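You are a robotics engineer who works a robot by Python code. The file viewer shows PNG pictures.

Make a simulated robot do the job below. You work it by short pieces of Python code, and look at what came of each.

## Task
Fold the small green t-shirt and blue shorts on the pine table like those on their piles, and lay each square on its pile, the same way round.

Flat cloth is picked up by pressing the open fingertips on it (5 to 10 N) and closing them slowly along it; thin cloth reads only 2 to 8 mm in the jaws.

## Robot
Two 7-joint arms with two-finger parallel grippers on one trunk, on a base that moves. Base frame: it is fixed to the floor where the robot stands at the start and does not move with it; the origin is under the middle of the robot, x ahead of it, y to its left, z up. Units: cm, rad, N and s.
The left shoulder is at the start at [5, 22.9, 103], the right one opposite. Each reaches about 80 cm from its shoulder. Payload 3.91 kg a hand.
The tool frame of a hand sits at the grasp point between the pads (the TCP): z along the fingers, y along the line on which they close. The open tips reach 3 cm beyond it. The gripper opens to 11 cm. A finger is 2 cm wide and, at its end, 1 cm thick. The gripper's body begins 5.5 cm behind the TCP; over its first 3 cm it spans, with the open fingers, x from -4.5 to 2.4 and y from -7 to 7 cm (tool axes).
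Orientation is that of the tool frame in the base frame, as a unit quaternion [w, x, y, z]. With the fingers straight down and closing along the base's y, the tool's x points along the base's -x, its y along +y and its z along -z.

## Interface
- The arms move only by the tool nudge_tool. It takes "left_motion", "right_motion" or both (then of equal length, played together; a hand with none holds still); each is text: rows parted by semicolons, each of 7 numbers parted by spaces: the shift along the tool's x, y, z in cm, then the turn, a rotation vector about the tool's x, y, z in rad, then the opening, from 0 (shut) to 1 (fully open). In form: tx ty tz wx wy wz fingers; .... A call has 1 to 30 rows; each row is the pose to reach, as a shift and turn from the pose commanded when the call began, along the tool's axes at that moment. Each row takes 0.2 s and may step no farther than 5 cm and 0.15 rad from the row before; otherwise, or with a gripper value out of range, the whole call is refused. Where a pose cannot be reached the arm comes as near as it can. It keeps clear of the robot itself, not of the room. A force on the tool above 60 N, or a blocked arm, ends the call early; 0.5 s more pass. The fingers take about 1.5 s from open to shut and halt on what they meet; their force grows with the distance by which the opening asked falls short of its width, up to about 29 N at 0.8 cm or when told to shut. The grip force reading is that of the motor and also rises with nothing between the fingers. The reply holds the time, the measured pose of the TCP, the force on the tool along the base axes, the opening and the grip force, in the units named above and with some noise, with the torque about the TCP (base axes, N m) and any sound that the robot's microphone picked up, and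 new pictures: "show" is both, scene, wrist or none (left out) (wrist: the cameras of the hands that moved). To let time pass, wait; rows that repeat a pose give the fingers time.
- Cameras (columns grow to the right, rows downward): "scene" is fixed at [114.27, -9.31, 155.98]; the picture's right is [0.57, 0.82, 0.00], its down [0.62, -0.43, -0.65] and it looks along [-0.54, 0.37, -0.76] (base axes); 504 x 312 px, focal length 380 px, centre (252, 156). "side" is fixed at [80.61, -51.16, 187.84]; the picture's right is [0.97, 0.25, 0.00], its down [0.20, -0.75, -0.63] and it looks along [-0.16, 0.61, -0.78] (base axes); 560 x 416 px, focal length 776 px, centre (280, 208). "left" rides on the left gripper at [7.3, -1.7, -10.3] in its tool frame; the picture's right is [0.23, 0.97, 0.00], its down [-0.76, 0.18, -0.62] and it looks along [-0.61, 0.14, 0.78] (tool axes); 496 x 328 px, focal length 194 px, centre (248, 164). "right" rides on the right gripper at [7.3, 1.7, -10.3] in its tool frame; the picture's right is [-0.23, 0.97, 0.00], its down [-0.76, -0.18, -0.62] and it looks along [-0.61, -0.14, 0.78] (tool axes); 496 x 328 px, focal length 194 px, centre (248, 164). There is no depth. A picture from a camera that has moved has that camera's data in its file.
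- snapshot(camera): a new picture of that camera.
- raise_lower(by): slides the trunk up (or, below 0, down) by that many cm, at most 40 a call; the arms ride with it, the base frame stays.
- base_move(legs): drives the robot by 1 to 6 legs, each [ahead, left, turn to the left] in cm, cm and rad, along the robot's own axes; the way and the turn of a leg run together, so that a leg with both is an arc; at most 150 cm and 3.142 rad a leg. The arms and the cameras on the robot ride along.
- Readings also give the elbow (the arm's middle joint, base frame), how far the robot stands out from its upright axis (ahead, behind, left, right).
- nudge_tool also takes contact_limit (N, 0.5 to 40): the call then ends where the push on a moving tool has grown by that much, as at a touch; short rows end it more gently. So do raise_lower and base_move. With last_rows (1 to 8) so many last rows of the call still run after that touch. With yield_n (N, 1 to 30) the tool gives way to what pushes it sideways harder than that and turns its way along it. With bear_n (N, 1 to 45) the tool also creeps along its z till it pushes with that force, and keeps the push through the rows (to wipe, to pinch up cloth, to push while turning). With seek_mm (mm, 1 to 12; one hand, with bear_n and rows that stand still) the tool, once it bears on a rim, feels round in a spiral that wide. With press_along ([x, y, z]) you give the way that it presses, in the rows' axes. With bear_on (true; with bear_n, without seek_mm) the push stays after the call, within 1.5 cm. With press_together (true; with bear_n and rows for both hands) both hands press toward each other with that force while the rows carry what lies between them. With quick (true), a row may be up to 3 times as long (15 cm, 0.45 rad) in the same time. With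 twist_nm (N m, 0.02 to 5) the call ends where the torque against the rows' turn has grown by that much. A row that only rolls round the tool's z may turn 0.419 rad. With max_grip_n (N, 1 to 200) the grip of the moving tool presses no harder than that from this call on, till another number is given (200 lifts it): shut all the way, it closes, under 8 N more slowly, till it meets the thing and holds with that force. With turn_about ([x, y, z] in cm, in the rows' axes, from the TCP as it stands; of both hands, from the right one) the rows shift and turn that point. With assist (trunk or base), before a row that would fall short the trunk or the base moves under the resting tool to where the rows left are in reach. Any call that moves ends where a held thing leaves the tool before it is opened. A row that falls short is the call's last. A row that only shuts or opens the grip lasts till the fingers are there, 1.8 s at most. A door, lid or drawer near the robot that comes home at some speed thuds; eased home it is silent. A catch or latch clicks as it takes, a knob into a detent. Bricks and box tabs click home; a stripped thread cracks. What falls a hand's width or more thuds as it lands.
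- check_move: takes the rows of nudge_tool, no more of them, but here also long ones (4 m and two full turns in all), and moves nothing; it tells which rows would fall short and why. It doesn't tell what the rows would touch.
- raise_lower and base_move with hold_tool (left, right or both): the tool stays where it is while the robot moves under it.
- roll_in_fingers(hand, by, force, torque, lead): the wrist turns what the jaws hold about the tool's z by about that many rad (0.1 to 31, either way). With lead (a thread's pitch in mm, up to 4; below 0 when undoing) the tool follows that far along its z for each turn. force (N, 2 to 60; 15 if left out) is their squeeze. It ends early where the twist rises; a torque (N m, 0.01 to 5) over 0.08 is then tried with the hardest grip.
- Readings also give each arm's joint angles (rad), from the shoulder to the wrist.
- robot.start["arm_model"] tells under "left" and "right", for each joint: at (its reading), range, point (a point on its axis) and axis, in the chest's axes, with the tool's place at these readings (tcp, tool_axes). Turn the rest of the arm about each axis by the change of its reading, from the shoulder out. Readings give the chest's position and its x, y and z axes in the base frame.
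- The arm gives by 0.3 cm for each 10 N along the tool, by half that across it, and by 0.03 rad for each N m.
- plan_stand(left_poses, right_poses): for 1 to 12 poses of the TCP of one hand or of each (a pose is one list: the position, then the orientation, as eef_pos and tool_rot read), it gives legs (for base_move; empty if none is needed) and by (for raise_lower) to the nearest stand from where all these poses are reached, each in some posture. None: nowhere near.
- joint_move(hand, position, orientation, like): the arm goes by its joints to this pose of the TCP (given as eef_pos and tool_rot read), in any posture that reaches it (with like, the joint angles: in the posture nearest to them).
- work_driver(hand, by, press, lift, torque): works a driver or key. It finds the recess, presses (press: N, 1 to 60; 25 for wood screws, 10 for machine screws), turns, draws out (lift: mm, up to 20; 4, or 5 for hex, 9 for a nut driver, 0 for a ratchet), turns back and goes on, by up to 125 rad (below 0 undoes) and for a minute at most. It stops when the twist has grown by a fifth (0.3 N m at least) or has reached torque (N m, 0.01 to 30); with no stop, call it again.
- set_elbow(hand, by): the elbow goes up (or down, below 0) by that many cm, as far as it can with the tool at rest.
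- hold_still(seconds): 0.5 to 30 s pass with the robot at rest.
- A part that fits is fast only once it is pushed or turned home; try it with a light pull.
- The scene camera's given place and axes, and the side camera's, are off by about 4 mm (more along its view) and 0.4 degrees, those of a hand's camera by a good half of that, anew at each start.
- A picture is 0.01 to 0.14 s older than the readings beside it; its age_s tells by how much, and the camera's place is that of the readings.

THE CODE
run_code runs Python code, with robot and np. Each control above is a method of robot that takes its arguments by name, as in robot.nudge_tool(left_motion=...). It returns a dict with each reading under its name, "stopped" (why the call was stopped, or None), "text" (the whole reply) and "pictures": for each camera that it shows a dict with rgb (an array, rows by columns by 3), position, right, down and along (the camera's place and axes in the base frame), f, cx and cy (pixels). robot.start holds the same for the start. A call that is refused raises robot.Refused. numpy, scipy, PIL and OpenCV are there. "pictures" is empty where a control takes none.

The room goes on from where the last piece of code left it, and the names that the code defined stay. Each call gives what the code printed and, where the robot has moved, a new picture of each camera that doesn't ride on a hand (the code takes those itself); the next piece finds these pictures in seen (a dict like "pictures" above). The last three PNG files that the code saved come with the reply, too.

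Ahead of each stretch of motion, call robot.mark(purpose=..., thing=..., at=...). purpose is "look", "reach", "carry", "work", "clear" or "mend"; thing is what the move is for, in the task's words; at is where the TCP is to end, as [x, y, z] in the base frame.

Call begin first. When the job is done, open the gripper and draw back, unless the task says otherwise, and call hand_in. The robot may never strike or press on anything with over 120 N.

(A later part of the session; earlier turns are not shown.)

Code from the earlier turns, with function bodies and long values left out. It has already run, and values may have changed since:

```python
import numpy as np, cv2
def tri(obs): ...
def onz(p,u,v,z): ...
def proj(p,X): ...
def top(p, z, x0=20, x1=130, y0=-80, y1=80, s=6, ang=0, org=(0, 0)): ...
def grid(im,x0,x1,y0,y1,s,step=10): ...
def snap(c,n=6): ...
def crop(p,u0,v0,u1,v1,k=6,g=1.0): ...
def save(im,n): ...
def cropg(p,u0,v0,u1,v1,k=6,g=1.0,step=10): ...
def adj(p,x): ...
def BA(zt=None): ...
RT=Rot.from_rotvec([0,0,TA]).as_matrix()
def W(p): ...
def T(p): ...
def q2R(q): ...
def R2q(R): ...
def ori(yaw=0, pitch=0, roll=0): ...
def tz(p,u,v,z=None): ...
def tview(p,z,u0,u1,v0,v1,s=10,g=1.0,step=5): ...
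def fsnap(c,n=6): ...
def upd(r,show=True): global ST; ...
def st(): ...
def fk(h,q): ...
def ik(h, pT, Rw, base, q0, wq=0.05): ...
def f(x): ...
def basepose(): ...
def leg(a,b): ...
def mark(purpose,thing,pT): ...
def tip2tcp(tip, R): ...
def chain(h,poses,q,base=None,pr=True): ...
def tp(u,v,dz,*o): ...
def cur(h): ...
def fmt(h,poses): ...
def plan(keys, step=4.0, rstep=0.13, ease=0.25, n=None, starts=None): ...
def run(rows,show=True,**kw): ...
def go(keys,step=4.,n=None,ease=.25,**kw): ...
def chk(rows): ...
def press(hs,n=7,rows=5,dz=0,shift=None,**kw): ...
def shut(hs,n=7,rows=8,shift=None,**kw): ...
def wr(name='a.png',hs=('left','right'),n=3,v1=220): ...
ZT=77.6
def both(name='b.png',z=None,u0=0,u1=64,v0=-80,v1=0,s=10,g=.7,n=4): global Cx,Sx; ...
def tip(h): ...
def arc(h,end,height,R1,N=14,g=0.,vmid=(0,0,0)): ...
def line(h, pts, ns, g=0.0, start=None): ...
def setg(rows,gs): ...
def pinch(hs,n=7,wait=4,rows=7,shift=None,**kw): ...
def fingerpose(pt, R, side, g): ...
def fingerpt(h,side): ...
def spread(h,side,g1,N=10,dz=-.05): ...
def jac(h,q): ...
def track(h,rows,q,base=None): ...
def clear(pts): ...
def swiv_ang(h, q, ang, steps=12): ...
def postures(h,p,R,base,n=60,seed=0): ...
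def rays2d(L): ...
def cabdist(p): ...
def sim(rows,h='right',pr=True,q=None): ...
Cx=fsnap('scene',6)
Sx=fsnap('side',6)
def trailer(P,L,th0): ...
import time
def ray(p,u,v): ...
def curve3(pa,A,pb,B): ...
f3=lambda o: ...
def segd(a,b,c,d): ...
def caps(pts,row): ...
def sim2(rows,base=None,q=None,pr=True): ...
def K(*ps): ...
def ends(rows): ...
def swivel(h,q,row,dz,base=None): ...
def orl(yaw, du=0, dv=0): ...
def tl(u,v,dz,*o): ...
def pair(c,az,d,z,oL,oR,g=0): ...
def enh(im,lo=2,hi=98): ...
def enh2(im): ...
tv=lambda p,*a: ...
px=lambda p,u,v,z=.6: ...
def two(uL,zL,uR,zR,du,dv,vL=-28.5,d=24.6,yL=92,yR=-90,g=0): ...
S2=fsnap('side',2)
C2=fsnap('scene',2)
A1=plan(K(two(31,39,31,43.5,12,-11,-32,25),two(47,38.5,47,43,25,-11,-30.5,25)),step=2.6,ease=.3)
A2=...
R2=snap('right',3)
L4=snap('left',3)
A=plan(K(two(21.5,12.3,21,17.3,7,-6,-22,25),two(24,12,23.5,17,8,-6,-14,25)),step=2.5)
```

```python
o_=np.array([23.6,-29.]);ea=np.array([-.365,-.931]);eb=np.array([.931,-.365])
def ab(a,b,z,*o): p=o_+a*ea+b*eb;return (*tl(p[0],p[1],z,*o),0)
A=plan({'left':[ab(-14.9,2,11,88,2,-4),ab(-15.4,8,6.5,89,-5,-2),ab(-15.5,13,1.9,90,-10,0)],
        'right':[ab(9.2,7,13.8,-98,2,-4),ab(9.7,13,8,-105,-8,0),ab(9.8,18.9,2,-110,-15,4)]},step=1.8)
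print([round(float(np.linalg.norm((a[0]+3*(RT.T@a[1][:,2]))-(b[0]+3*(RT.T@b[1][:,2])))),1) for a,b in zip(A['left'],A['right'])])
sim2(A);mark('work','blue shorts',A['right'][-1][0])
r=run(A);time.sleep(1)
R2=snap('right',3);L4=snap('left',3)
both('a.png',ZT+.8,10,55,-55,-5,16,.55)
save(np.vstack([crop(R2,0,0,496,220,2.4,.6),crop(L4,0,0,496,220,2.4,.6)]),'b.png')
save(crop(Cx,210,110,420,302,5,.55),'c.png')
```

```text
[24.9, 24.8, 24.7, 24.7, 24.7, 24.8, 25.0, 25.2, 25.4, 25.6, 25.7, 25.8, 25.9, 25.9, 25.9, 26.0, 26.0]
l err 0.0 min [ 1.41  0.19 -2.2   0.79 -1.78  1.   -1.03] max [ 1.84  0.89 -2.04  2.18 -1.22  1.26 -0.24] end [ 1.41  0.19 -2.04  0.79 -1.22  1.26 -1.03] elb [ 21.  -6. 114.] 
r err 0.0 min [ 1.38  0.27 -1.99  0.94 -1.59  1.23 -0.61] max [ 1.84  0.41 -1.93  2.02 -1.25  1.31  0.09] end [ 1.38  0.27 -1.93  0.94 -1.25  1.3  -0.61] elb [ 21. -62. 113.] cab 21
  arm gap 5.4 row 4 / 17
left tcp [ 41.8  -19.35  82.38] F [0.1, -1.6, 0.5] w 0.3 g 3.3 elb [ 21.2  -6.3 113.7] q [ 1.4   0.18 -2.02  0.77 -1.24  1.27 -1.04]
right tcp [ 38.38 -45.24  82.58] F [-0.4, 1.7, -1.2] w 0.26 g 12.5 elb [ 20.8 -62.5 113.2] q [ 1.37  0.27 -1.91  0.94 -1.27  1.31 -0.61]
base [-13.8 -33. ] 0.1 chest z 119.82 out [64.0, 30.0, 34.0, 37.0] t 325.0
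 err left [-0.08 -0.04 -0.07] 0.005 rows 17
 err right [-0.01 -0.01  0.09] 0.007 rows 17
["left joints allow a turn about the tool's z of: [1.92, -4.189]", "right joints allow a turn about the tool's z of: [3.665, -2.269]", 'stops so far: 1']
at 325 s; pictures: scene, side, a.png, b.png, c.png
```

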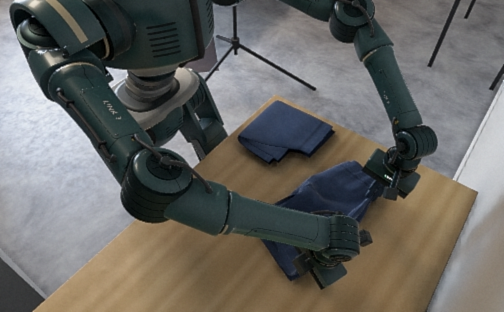

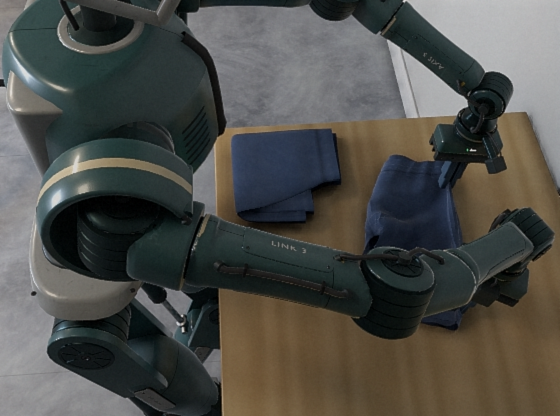

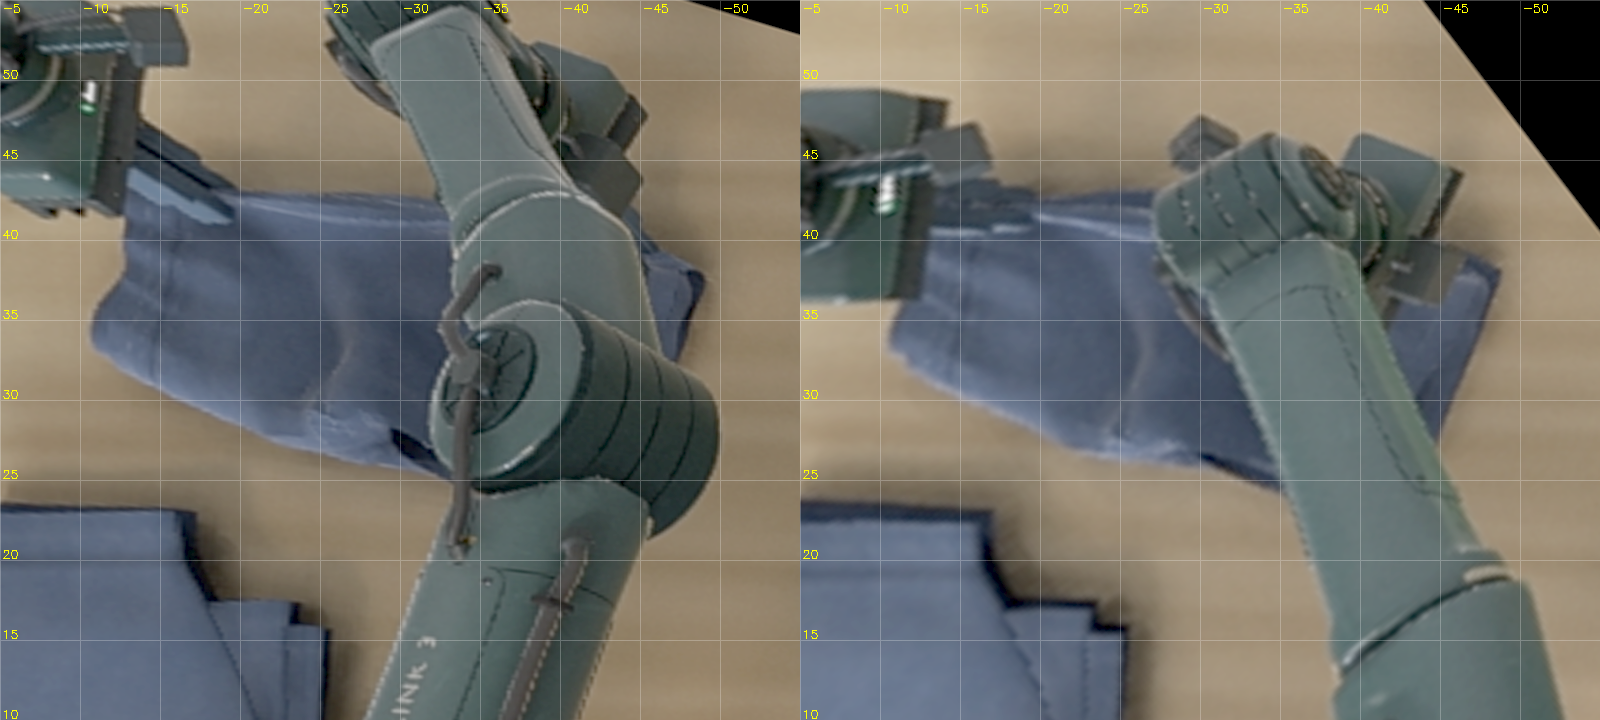

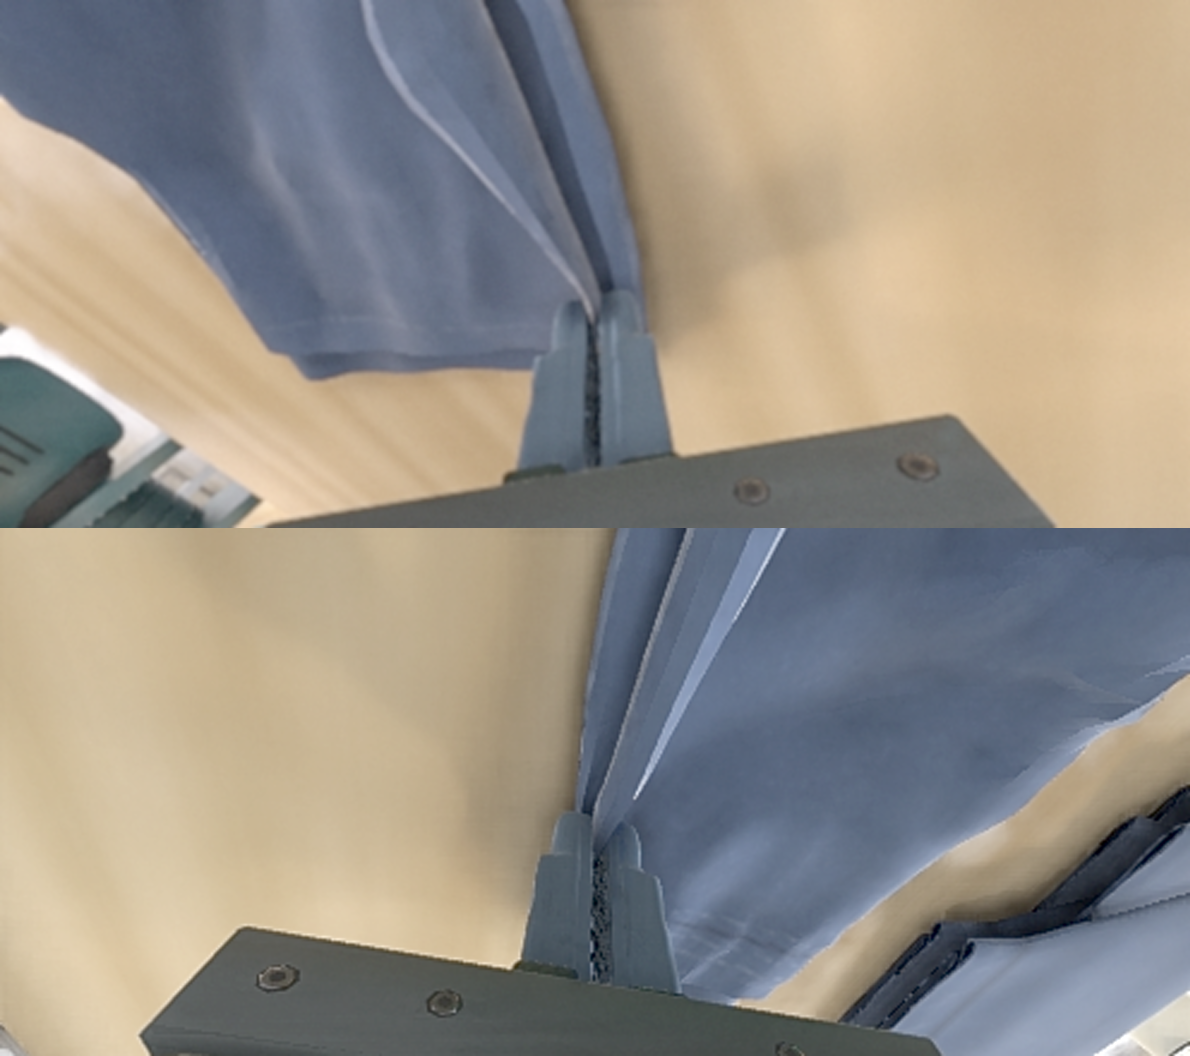

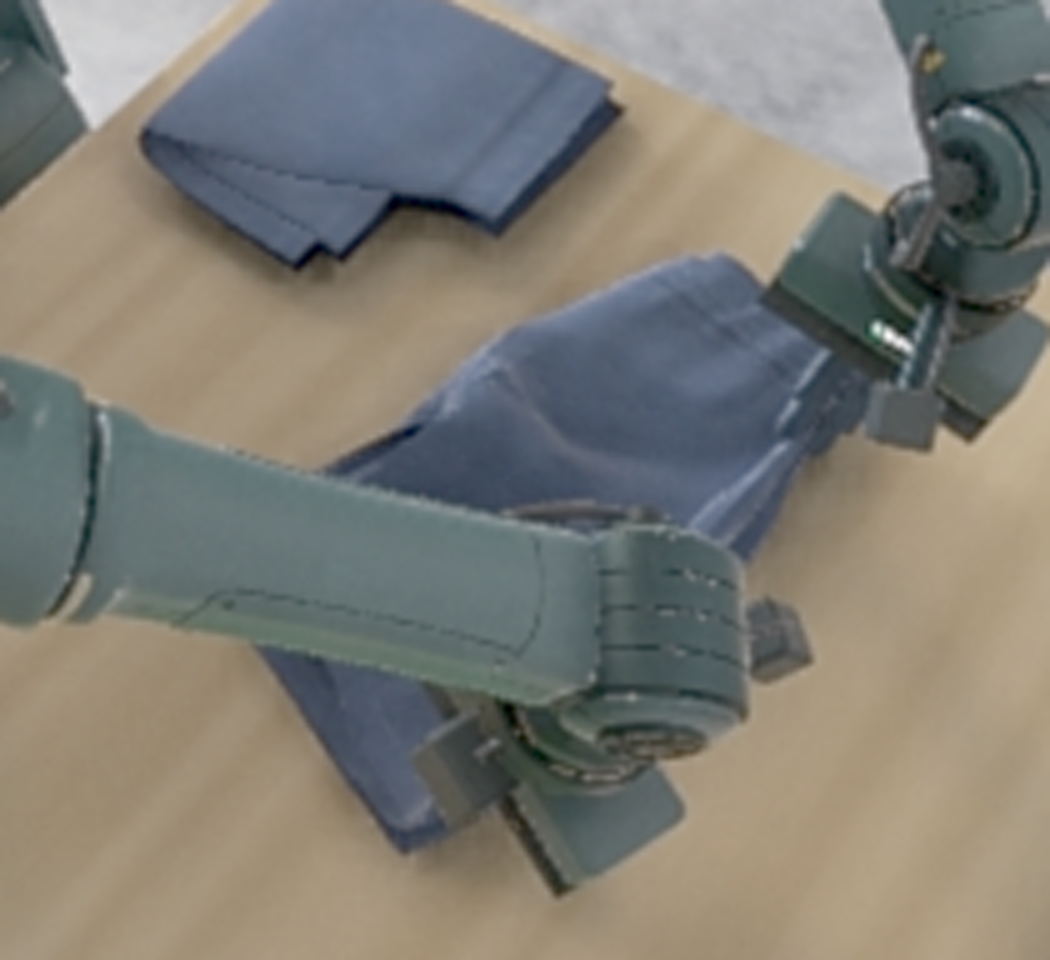

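```python
pre={}
for h in('left','right'):
    t0=tip(h);R0_=cur(h)[1];d=np.array([*eb,0])
    pre[h]=[(tip2tcp(t0+d*s+[0,0,z],R0_),R0_,g) for s,z,g in[(.2,-.4,0),(.6,-.6,.1),(1.2,-.5,.2),(1.6,.5,.26)]]
def abp(a,b,z,yaw,pitch,g): p=o_+a*ea+b*eb;return (*tp(p[0],p[1],z,yaw,pitch,0),g)
keys={'left':[(*tl(41.5,-19.5,6,95,-5,0),.3),(*tl(33,-23,10,125,12,-8),.4),abp(-1,4,8,159,-28,.46)],
      'right':[(*tl(39.8,-45,6,-100,-8,3),.3),(*tl(40.5,-40,8.5,-60,-2,0),.4),abp(-1,17,8,-21,0,.46)]}
B=plan(keys,starts=ends(pre));rows={h:pre[h]+B[h] for h in B};sim2(rows)
mark('reach','blue shorts',rows['left'][-1][0])
```

```text
l err 0.0 min [ 1.37  0.11 -2.19  0.63 -2.4   0.83 -1.1 ] max [ 1.77  0.52 -2.    2.07 -1.22  1.31  1.61] end [ 1.56  0.42 -2.09  2.07 -2.4   1.08  1.61] elb [ 20.   1. 119.] 
r err 0.0 min [ 1.35  0.09 -1.91  0.85 -1.48  1.25 -1.8 ] max [ 1.52  0.32 -1.88  1.12 -1.25  1.34 -0.62] end [ 1.49  0.09 -1.88  1.07 -1.48  1.25 -1.8 ] elb [ 22. -57. 117.] cab 21
  arm gap 1.2 row 17 / 19
at 325 s; pictures: none, as the robot has not moved
```

```python
def caps(pts,row):
    p,R,_=row;Rt=RT.T@R;f=lambda x,y,z:p+Rt@np.array([x,y,z],float)
    return [(pts[1],pts[3],6),(pts[3],pts[5],5),(pts[5],f(0,0,-10),4.5),(f(0,-4.5,-8),f(0,4.5,-8),3.2),(f(-4,0,-7.5),f(-4,0,-11),2.6),(f(7.3,-2,-10.3),f(7.3,2,-10.3),2.3),(f(0,0,-5),f(0,0,2.5),1.5)]
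keys={'left':[(*tl(41.5,-19.5,6,95,-5,0),.3),(*tl(33,-23,10,125,12,-8),.4),abp(-1,4,8,159,-28,.46)],
      'right':[(*tl(39.8,-45,6,-120,-8,3),.3),(*tl(40.5,-40,8.5,-160,-2,0),.4),abp(-1,17,8,-201,0,.46)]}
B=plan(keys,starts=ends(pre));rows={h:pre[h]+B[h] for h in B};sim2(rows)
mark('reach','blue shorts',rows['left'][-1][0])
r=run(rows)
R2=snap('right',3);L4=snap('left',3)
both('a.png',ZT+1.5,10,55,-55,-5,16,.55)
save(np.vstack([crop(R2,0,0,496,220,2.4,.6),crop(L4,0,0,496,220,2.4,.6)]),'b.png')
save(crop(Cx,210,110,420,302,5,.55),'c.png')
```

```text
l err 0.0 min [ 1.37  0.11 -2.19  0.63 -2.4   0.83 -1.1 ] max [ 1.77  0.52 -2.    2.07 -1.22  1.31  1.61] end [ 1.56  0.42 -2.09  2.07 -2.4   1.08  1.61] elb [ 20.   1. 119.] 
r err 0.0 min [ 1.35  0.06 -2.03  0.85 -1.35  1.17 -0.67] max [ 1.57  0.32 -1.9   1.13 -1.25  1.34  1.33] end [ 1.57  0.06 -2.03  1.07 -1.34  1.17  1.33] elb [ 22. -56. 119.] cab 21
  arm gap 4.0 row 17 / 19
left tcp [ 26.45 -29.01  88.31] F [0.1, 0.0, 0.1] w 4.98 g 0.0 elb [ 19.9   1.1 118.4] q [ 1.55  0.43 -2.08  2.07 -2.4   1.08  1.59]
right tcp [ 39.86 -34.32  88.56] F [0.0, 0.0, -1.1] w 4.95 g 0.1 elb [ 22.2 -55.8 118.9] q [ 1.57  0.06 -2.04  1.06 -1.34  1.17  1.33]
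base [-13.8 -33. ] 0.1 chest z 119.93 out [63.0, 30.0, 41.0, 30.0] t 329.3
 err left [0.08 0.01 0.06] 0.002 rows 19
 err right [ 0.07 -0.05 -0.04] 0.006 rows 19
["left joints allow a turn about the tool's z of: [5.061, -2.269]", "right joints allow a turn about the tool's z of: [1.745, -4.189]", 'stops so far: 1']
at 329 s; pictures: scene, side, a.png, b.png, c.png
```

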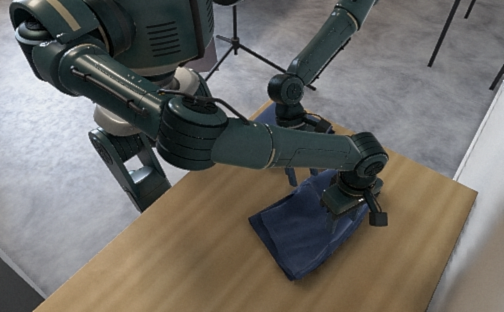

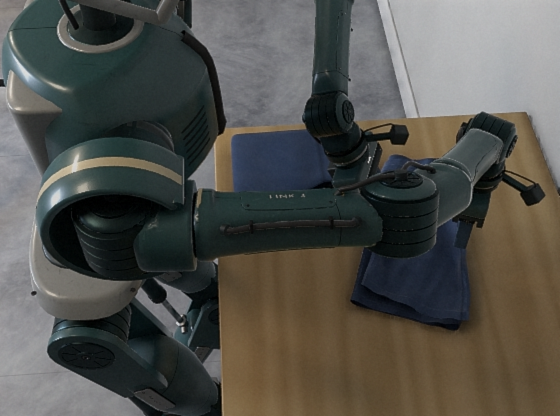

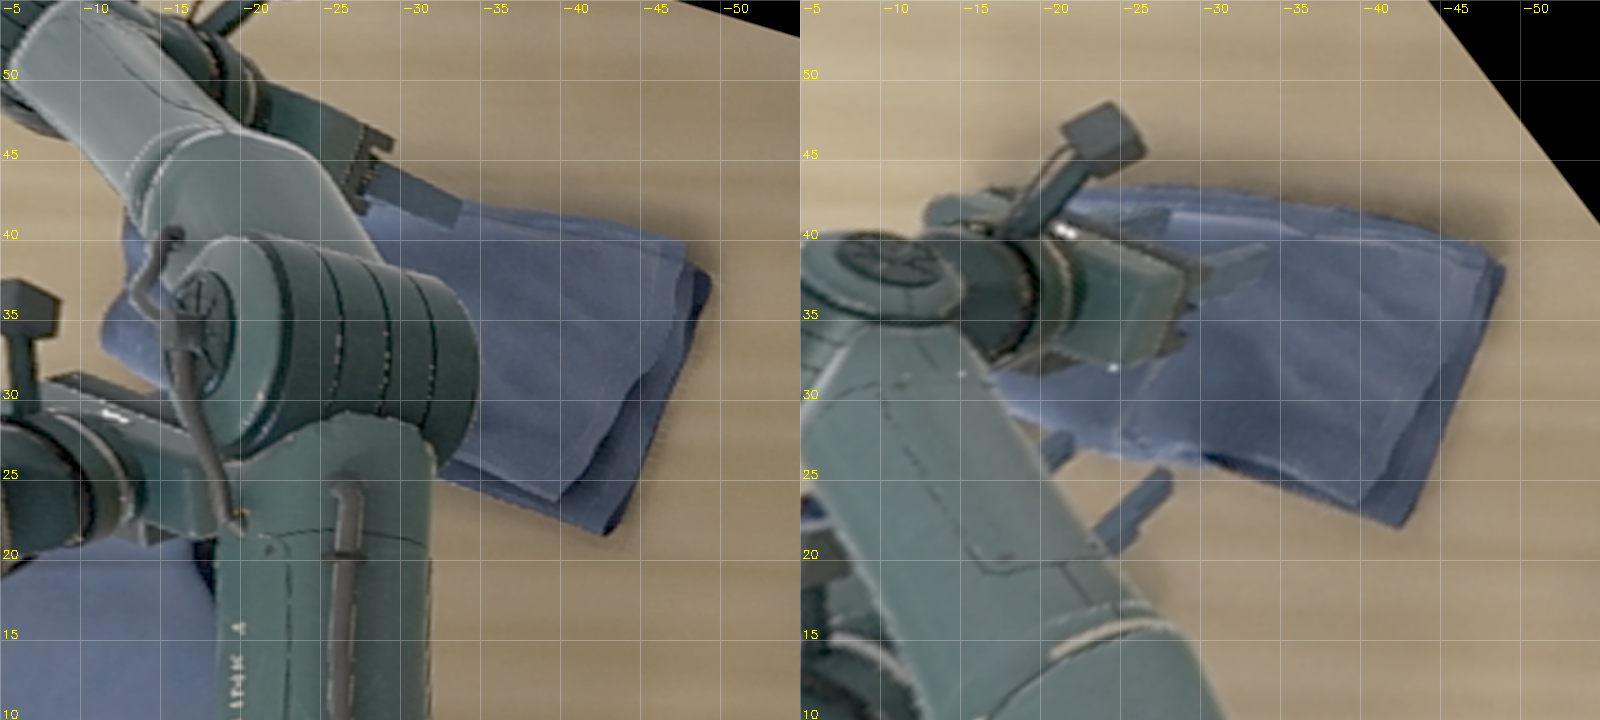

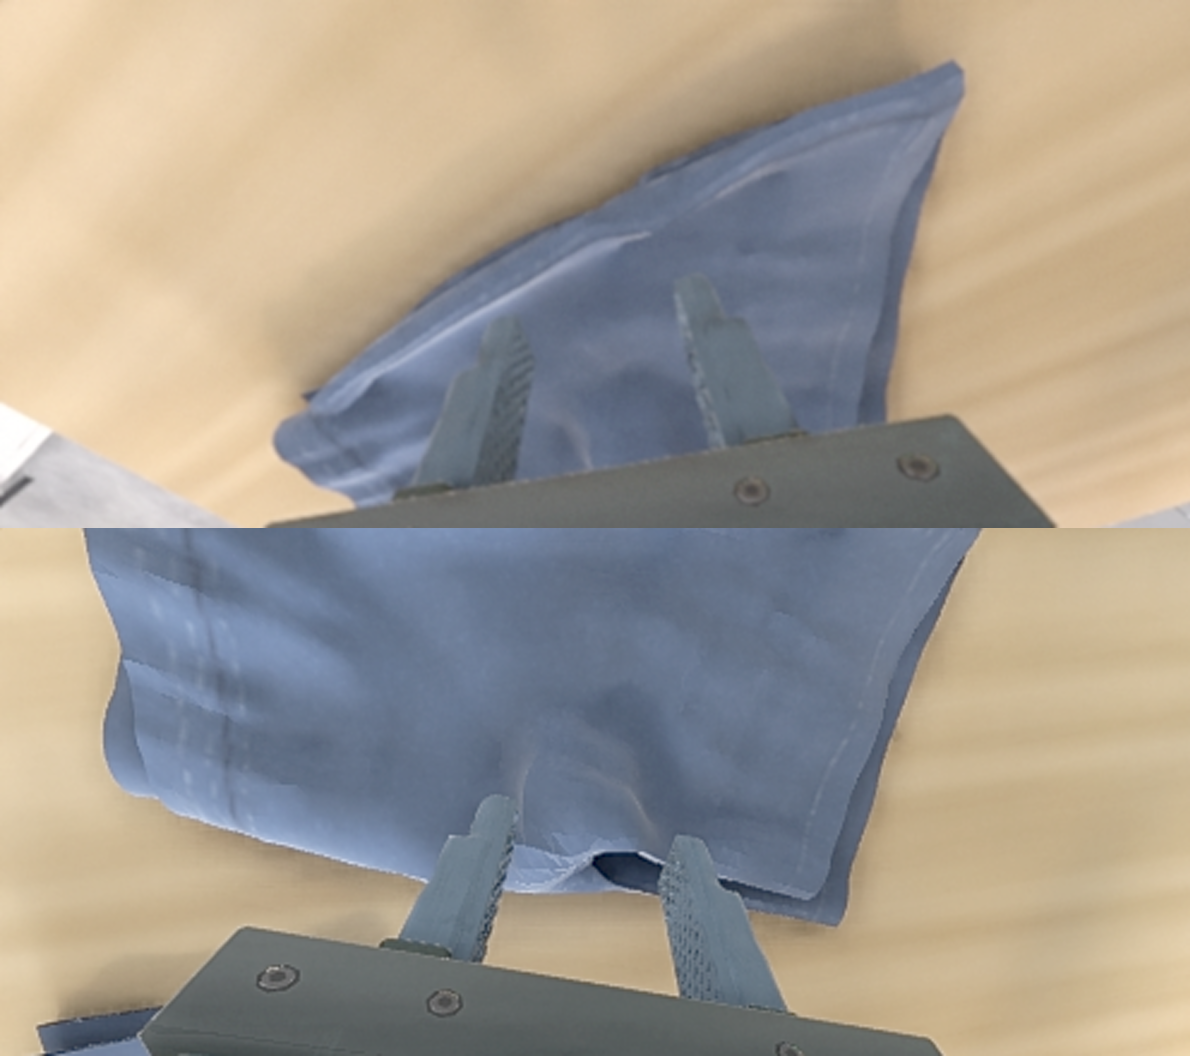

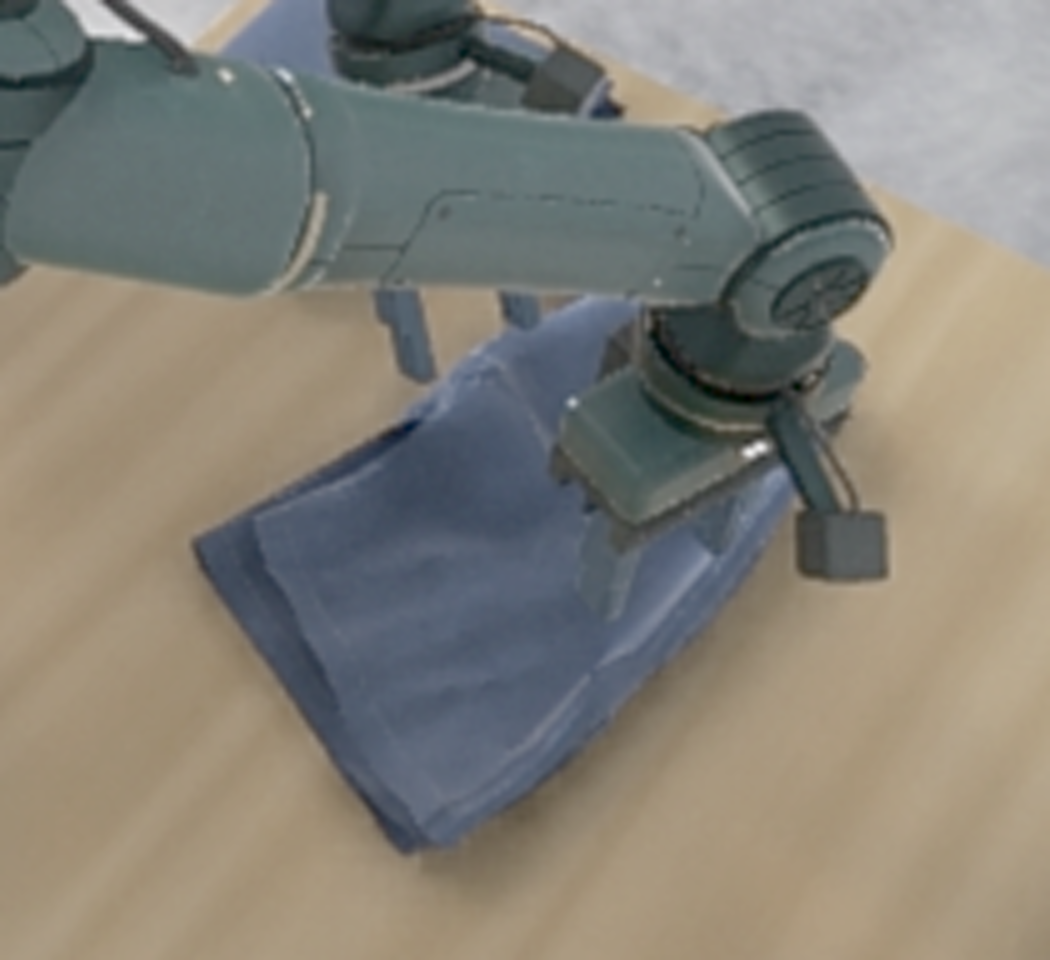

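```python
lp=lambda x,y:(L4,x/2.4,(y-528)/2.4);rp=lambda x,y:(R2,x/2.4,y/2.4);cp=lambda x,y:(Cx,210+x/5,110+y/5)
def fab(o):
    P,e=f3(o);d=P[:2]-o_;print(P,'a,b',round(d@ea,1),round(d@eb,1),e)
print('low inner hem',end=' ');fab([lp(840,925),cp(192,540),px(Sx,21.6,-42.7,1.5)])
print('top inner hem',end=' ');fab([lp(812,898),cp(253,513),px(Sx,23.8,-39.9,1.5)])
print('crotch',end=' ');fab([lp(595,858),cp(415,425)])
print('top outer hem',end=' ');fab([rp(963,85),cp(430,845),px(Sx,39.8,-47.8,1.5)])
print('waist near',end=' ');fab([lp(104,745),px(Sx,34,-11.2,1.5)])
print('waist dent',end=' ');fab([lp(122,655),px(Sx,38,-13.1,1.5)])
print('waist far',end=' ');fab([rp(275,440),px(Sx,41.5,-12.8,1.5)])
save(np.hstack([tview(L4,ZT+2.5,18,48,-50,-8,18,.7,2),tview(R2,ZT+2,18,48,-50,-8,18,.7,2)]),'a.png')
```

```text
low inner hem [ 21.55 -42.22   0.95] a,b 13.1 2.9 [0.25 0.12 0.19]
top inner hem [ 23.52 -40.08   2.23] a,b 10.3 4.0 [0.21 0.2  0.3 ]
crotch [ 26.64 -30.18   1.08] a,b -0.0 3.3 [0.23 0.23]
top outer hem [ 38.79 -48.24   2.69] a,b 12.4 21.2 [1.   0.37 0.68]
waist near [ 33.66 -13.24   3.88] a,b -18.3 3.6 [0.28 0.28]
waist dent [ 38.2  -12.33   0.53] a,b -20.8 7.5 [0.1 0.1]
waist far [ 41.14 -13.8    2.66] a,b -20.6 10.8 [0.02 0.02]
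at 329 s; pictures: a.png
```

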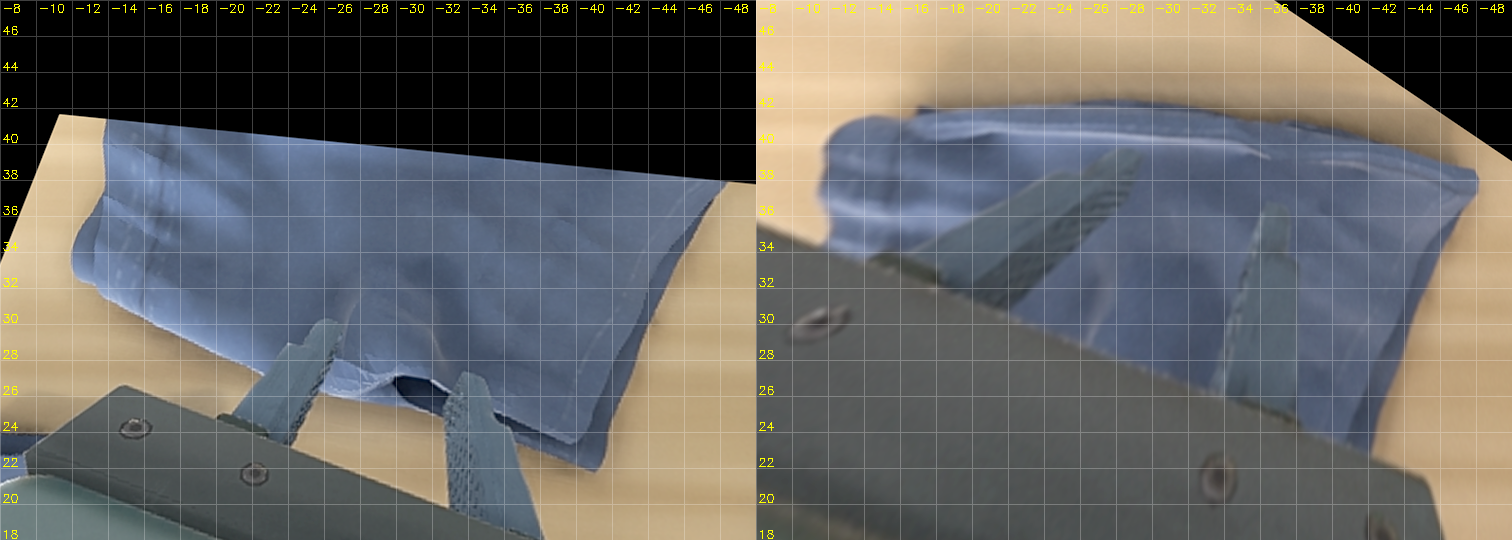

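```python
rows=plan({'left':[abp(-1.1,4.8,4.5,159,-31,.48),abp(-1.1,5.3,1.9,159,-31,.48)],'right':[abp(-1.1,17.1,4.3,-201,0,.48),abp(-1.1,17.1,1.4,-201,0,.48)]},step=1.8)
sim2(rows);mark('reach','blue shorts',rows['left'][-1][0])
r=run(rows)
R2=snap('right',3);L4=snap('left',3)
save(np.vstack([crop(R2,0,0,496,220,2.4,.6),crop(L4,0,0,496,220,2.4,.6)]),'b.png')
```

```text
l err 0.0 min [ 1.4   0.38 -2.14  1.93 -2.62  1.02  1.61] max [ 1.53  0.42 -2.09  2.06 -2.44  1.08  1.66] end [ 1.4   0.38 -2.14  1.93 -2.62  1.02  1.66] elb [ 20.  -0. 114.] 
r err 0.0 min [ 1.43 -0.   -2.07  0.91 -1.37  1.09  1.27] max [ 1.55  0.05 -2.04  1.05 -1.34  1.15  1.32] end [ 1.43 -0.   -2.07  0.91 -1.37  1.09  1.27] elb [ 22. -54. 115.] cab 21
  arm gap 3.7 row 4 / 5
left tcp [ 27.41 -29.39  82.03] F [0.2, 0.3, 0.9] w 5.28 g 0.1 elb [ 19.8  -0.2 113.9] q [ 1.4   0.38 -2.14  1.92 -2.61  1.01  1.66]
right tcp [ 39.83 -34.23  82.01] F [0.1, 0.4, -0.6] w 5.25 g 0.1 elb [ 21.7 -54.  114.5] q [ 1.43 -0.   -2.07  0.91 -1.37  1.09  1.27]
base [-13.8 -33. ] 0.1 chest z 119.9 out [63.0, 30.0, 40.0, 30.0] t 330.8
 err left [-0.08 -0.03 -0.04] 0.005 rows 5
 err right [-0.09 -0.01  0.01] 0.004 rows 5
["left joints allow a turn about the tool's z of: [5.061, -2.094]", "right joints allow a turn about the tool's z of: [1.745, -4.189]", 'stops so far: 1']
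at 331 s; pictures: scene, side, b.png
```

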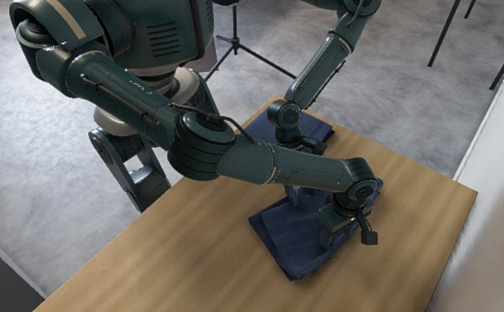

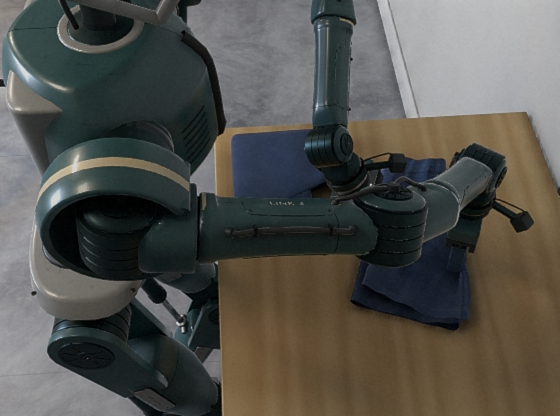

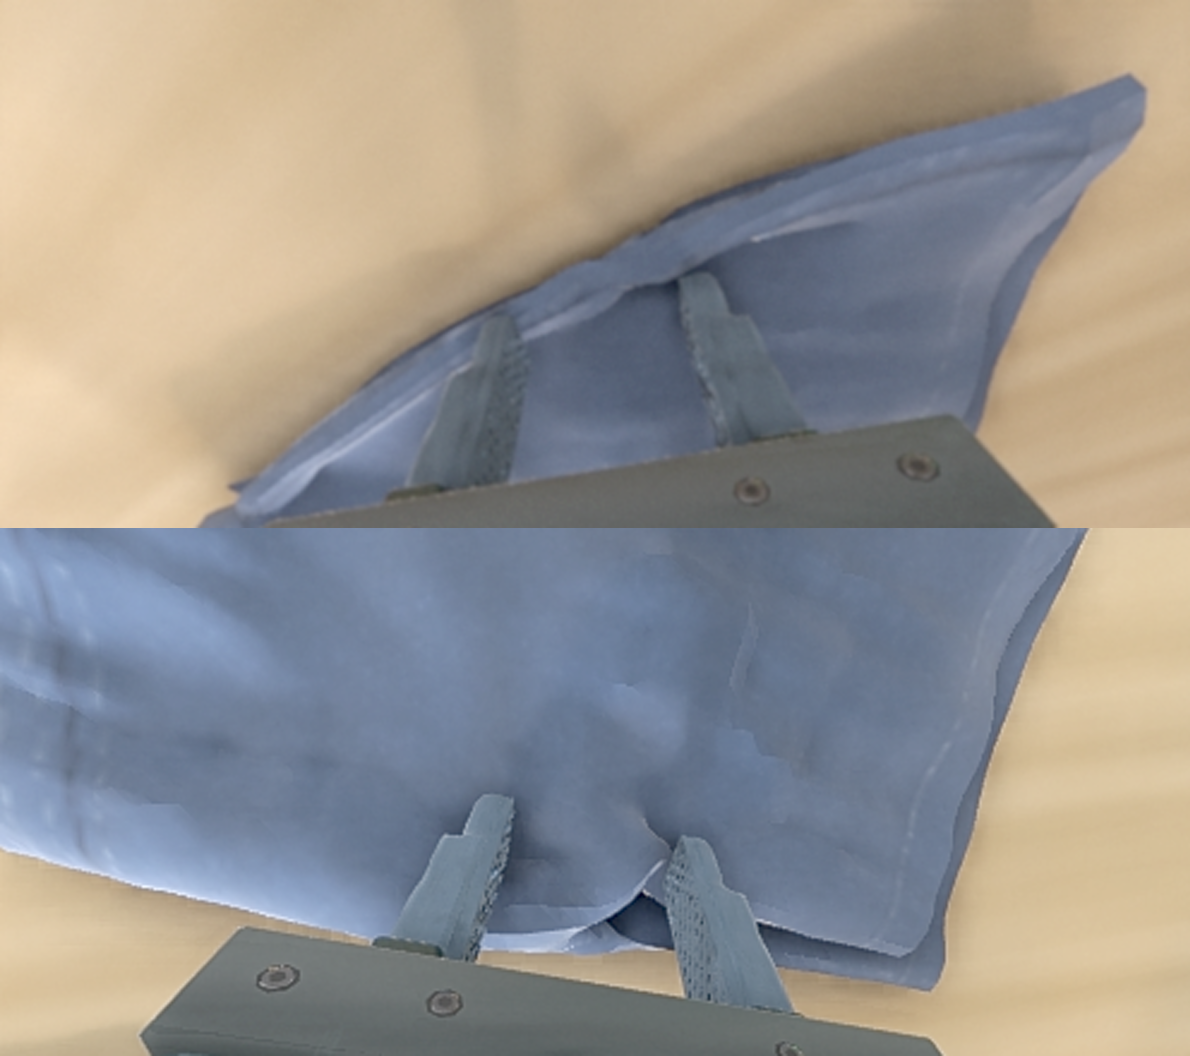

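```python
mark('work','blue shorts',cur('left')[0]-[0,0,.5])
r=pinch(['left','right'],n=8,wait=5,rows=9)
print(tip('left')-[0,0,ZT],tip('right')-[0,0,ZT])
R2=snap('right',3);L4=snap('left',3)
both('a.png',ZT+1.5,10,55,-55,-5,16,.55)
save(np.vstack([crop(R2,0,0,496,220,2.4,.6),crop(L4,0,0,496,220,2.4,.6)]),'b.png')
```

```text
left tcp [ 28.15 -29.71  81.24] F [-1.0, 1.2, 10.6] w 0.79 g 10.0 elb [ 19.7  -0.5 113. ] q [ 1.37  0.37 -2.13  1.87 -2.62  1.    1.65]
right tcp [ 39.92 -34.16  81.03] F [-0.5, -1.0, 6.7] w 0.66 g 6.4 elb [ 21.5 -53.5 113.7] q [ 1.4  -0.02 -2.07  0.87 -1.38  1.08  1.25]
base [-13.8 -33. ] 0.1 chest z 119.93 out [63.0, 30.0, 39.0, 30.0] t 339.4
 err left [ 0.74 -0.32 -0.79] 0.013 rows 14
 err right [ 0.09  0.07 -0.98] 0.008 rows 14
["left joints allow a turn about the tool's z of: [5.061, -2.094]", "right joints allow a turn about the tool's z of: [1.745, -4.189]", 'stops so far: 1']
[ 29.61020695 -30.26009252   1.07727976] [ 39.92662284 -34.16726932   0.43002399]
at 339 s; pictures: scene, side, a.png, b.png
```

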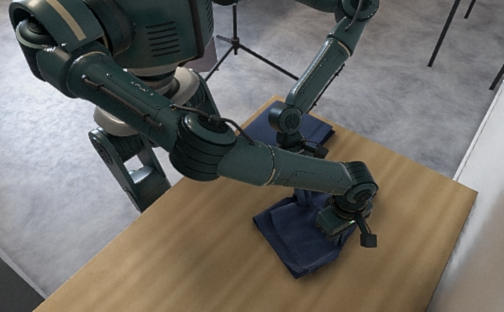

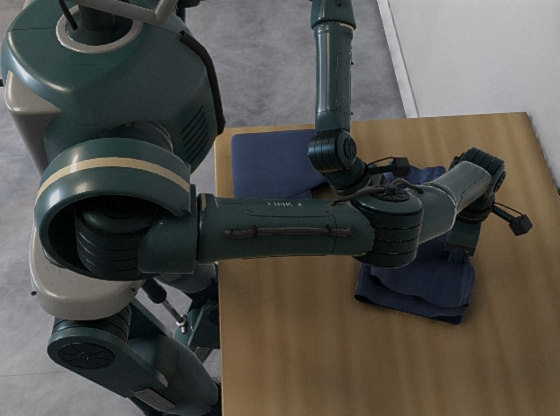

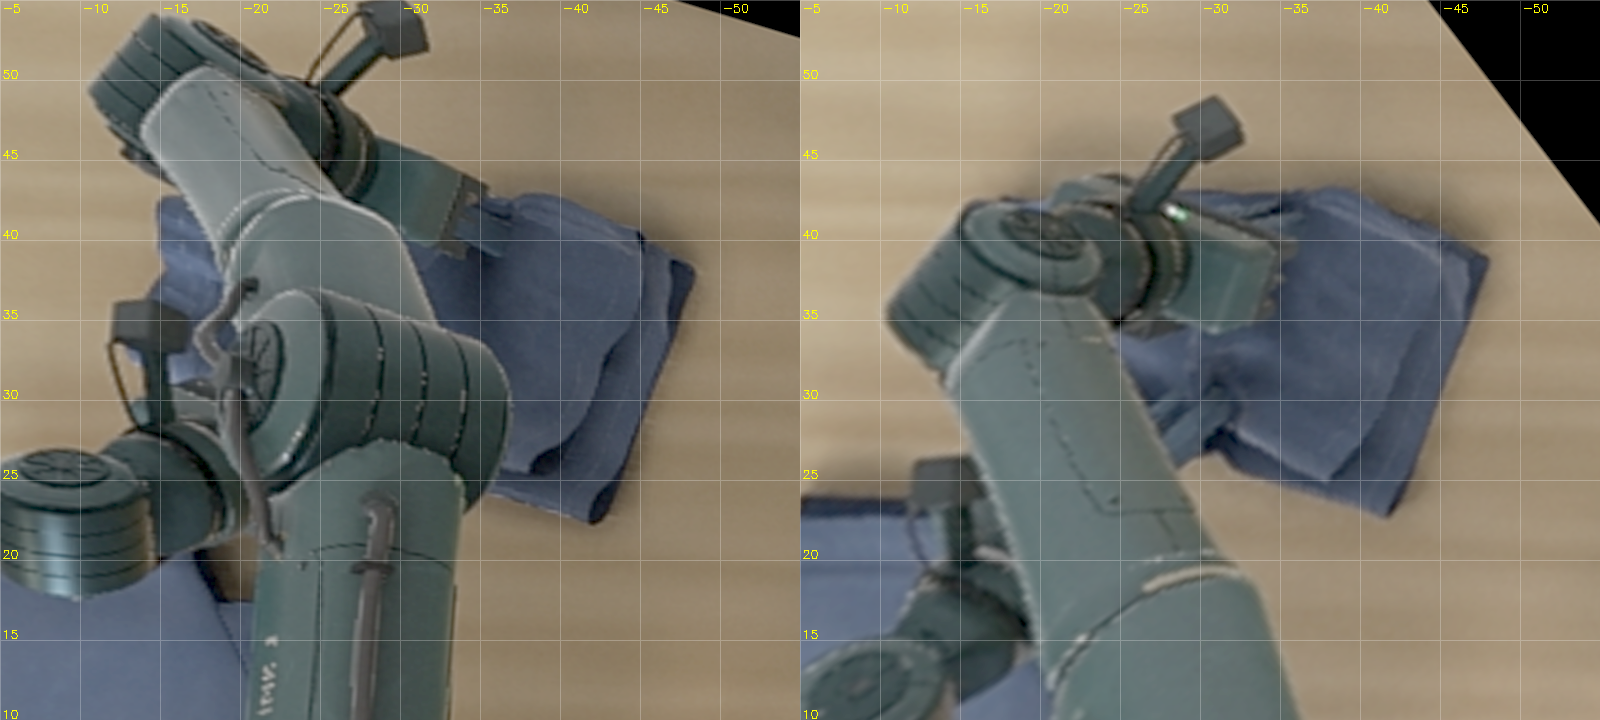

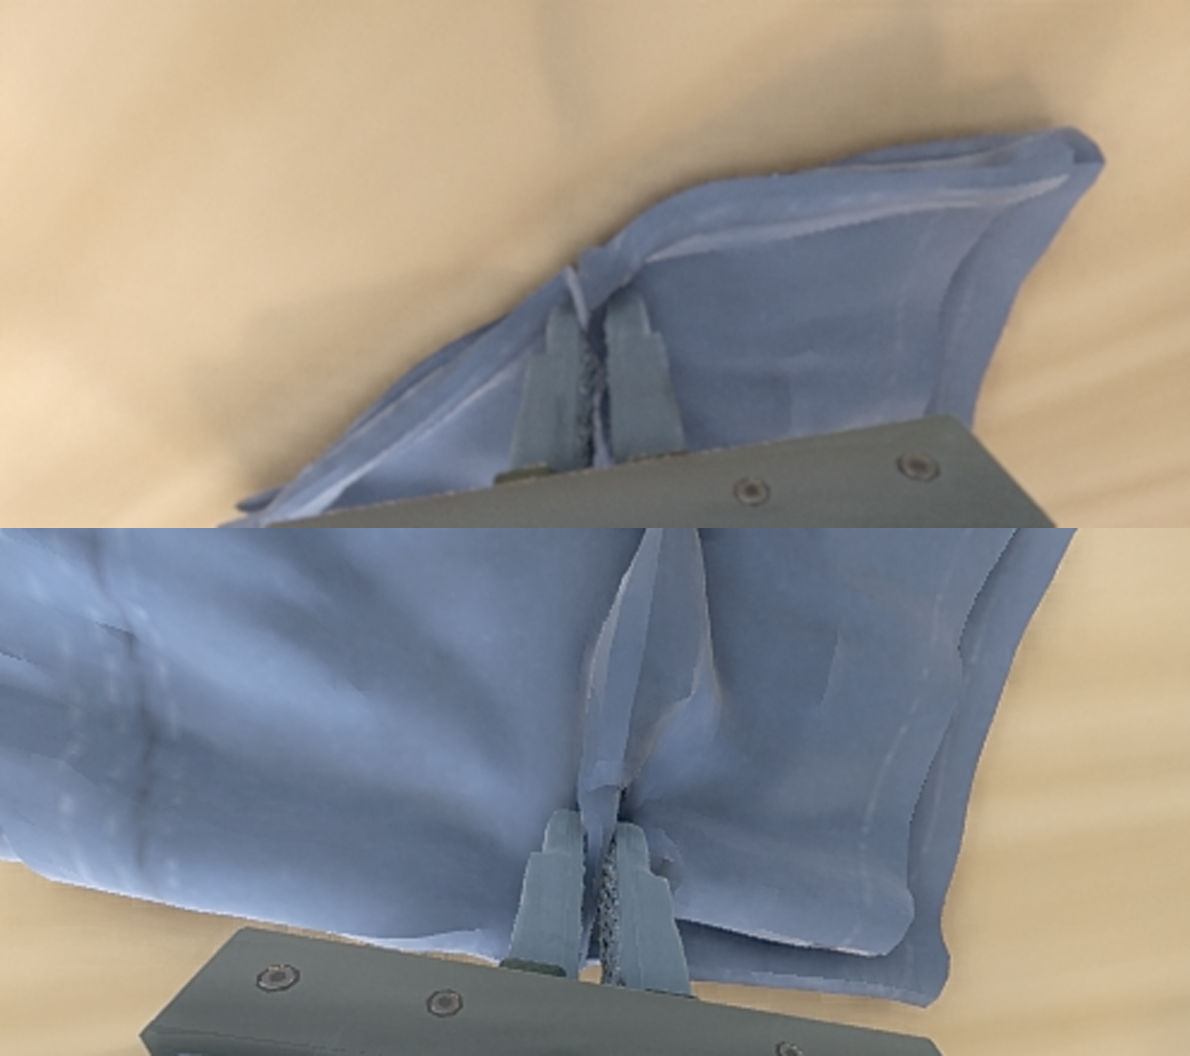

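```python
rows={h:line(h,[(tip(h)+[0,0,6],cur(h)[1])],[4]) for h in('left','right')}
mark('carry','blue shorts',rows['left'][-1][0])
r=run(rows)
R2=snap('right',3);L4=snap('left',3);C2=fsnap('scene',6);S2=fsnap('side',6)
save(np.vstack([crop(R2,0,0,496,220,2.4,.6),crop(L4,0,0,496,220,2.4,.6)]),'b.png')
save(np.hstack([crop(C2,240,150,400,290,5,.5),crop(S2,345,190,485,330,5,.5)]),'a.png')
```

```text
left tcp [ 28.21 -29.65  86.84] F [0.3, 0.1, -0.2] w 0.73 g 7.2 elb [ 20.    0.5 116.9] q [ 1.51  0.4  -2.08  2.   -2.48  1.05  1.61]
right tcp [ 39.83 -34.16  86.52] F [-0.2, 0.1, -1.2] w 0.59 g 5.2 elb [ 22.1 -55.3 117.4] q [ 1.52  0.04 -2.04  1.02 -1.35  1.15  1.31]
base [-13.8 -33. ] 0.1 chest z 119.8 out [63.0, 30.0, 40.0, 30.0] t 341.2
 err left [ 0.06  0.06 -0.4 ] 0.01 rows 4
 err right [-0.08  0.01 -0.51] 0.003 rows 4
["left joints allow a turn about the tool's z of: [5.061, -2.269]", "right joints allow a turn about the tool's z of: [1.745, -4.189]", 'stops so far: 1']
at 341 s; pictures: scene, side, b.png, a.png
```

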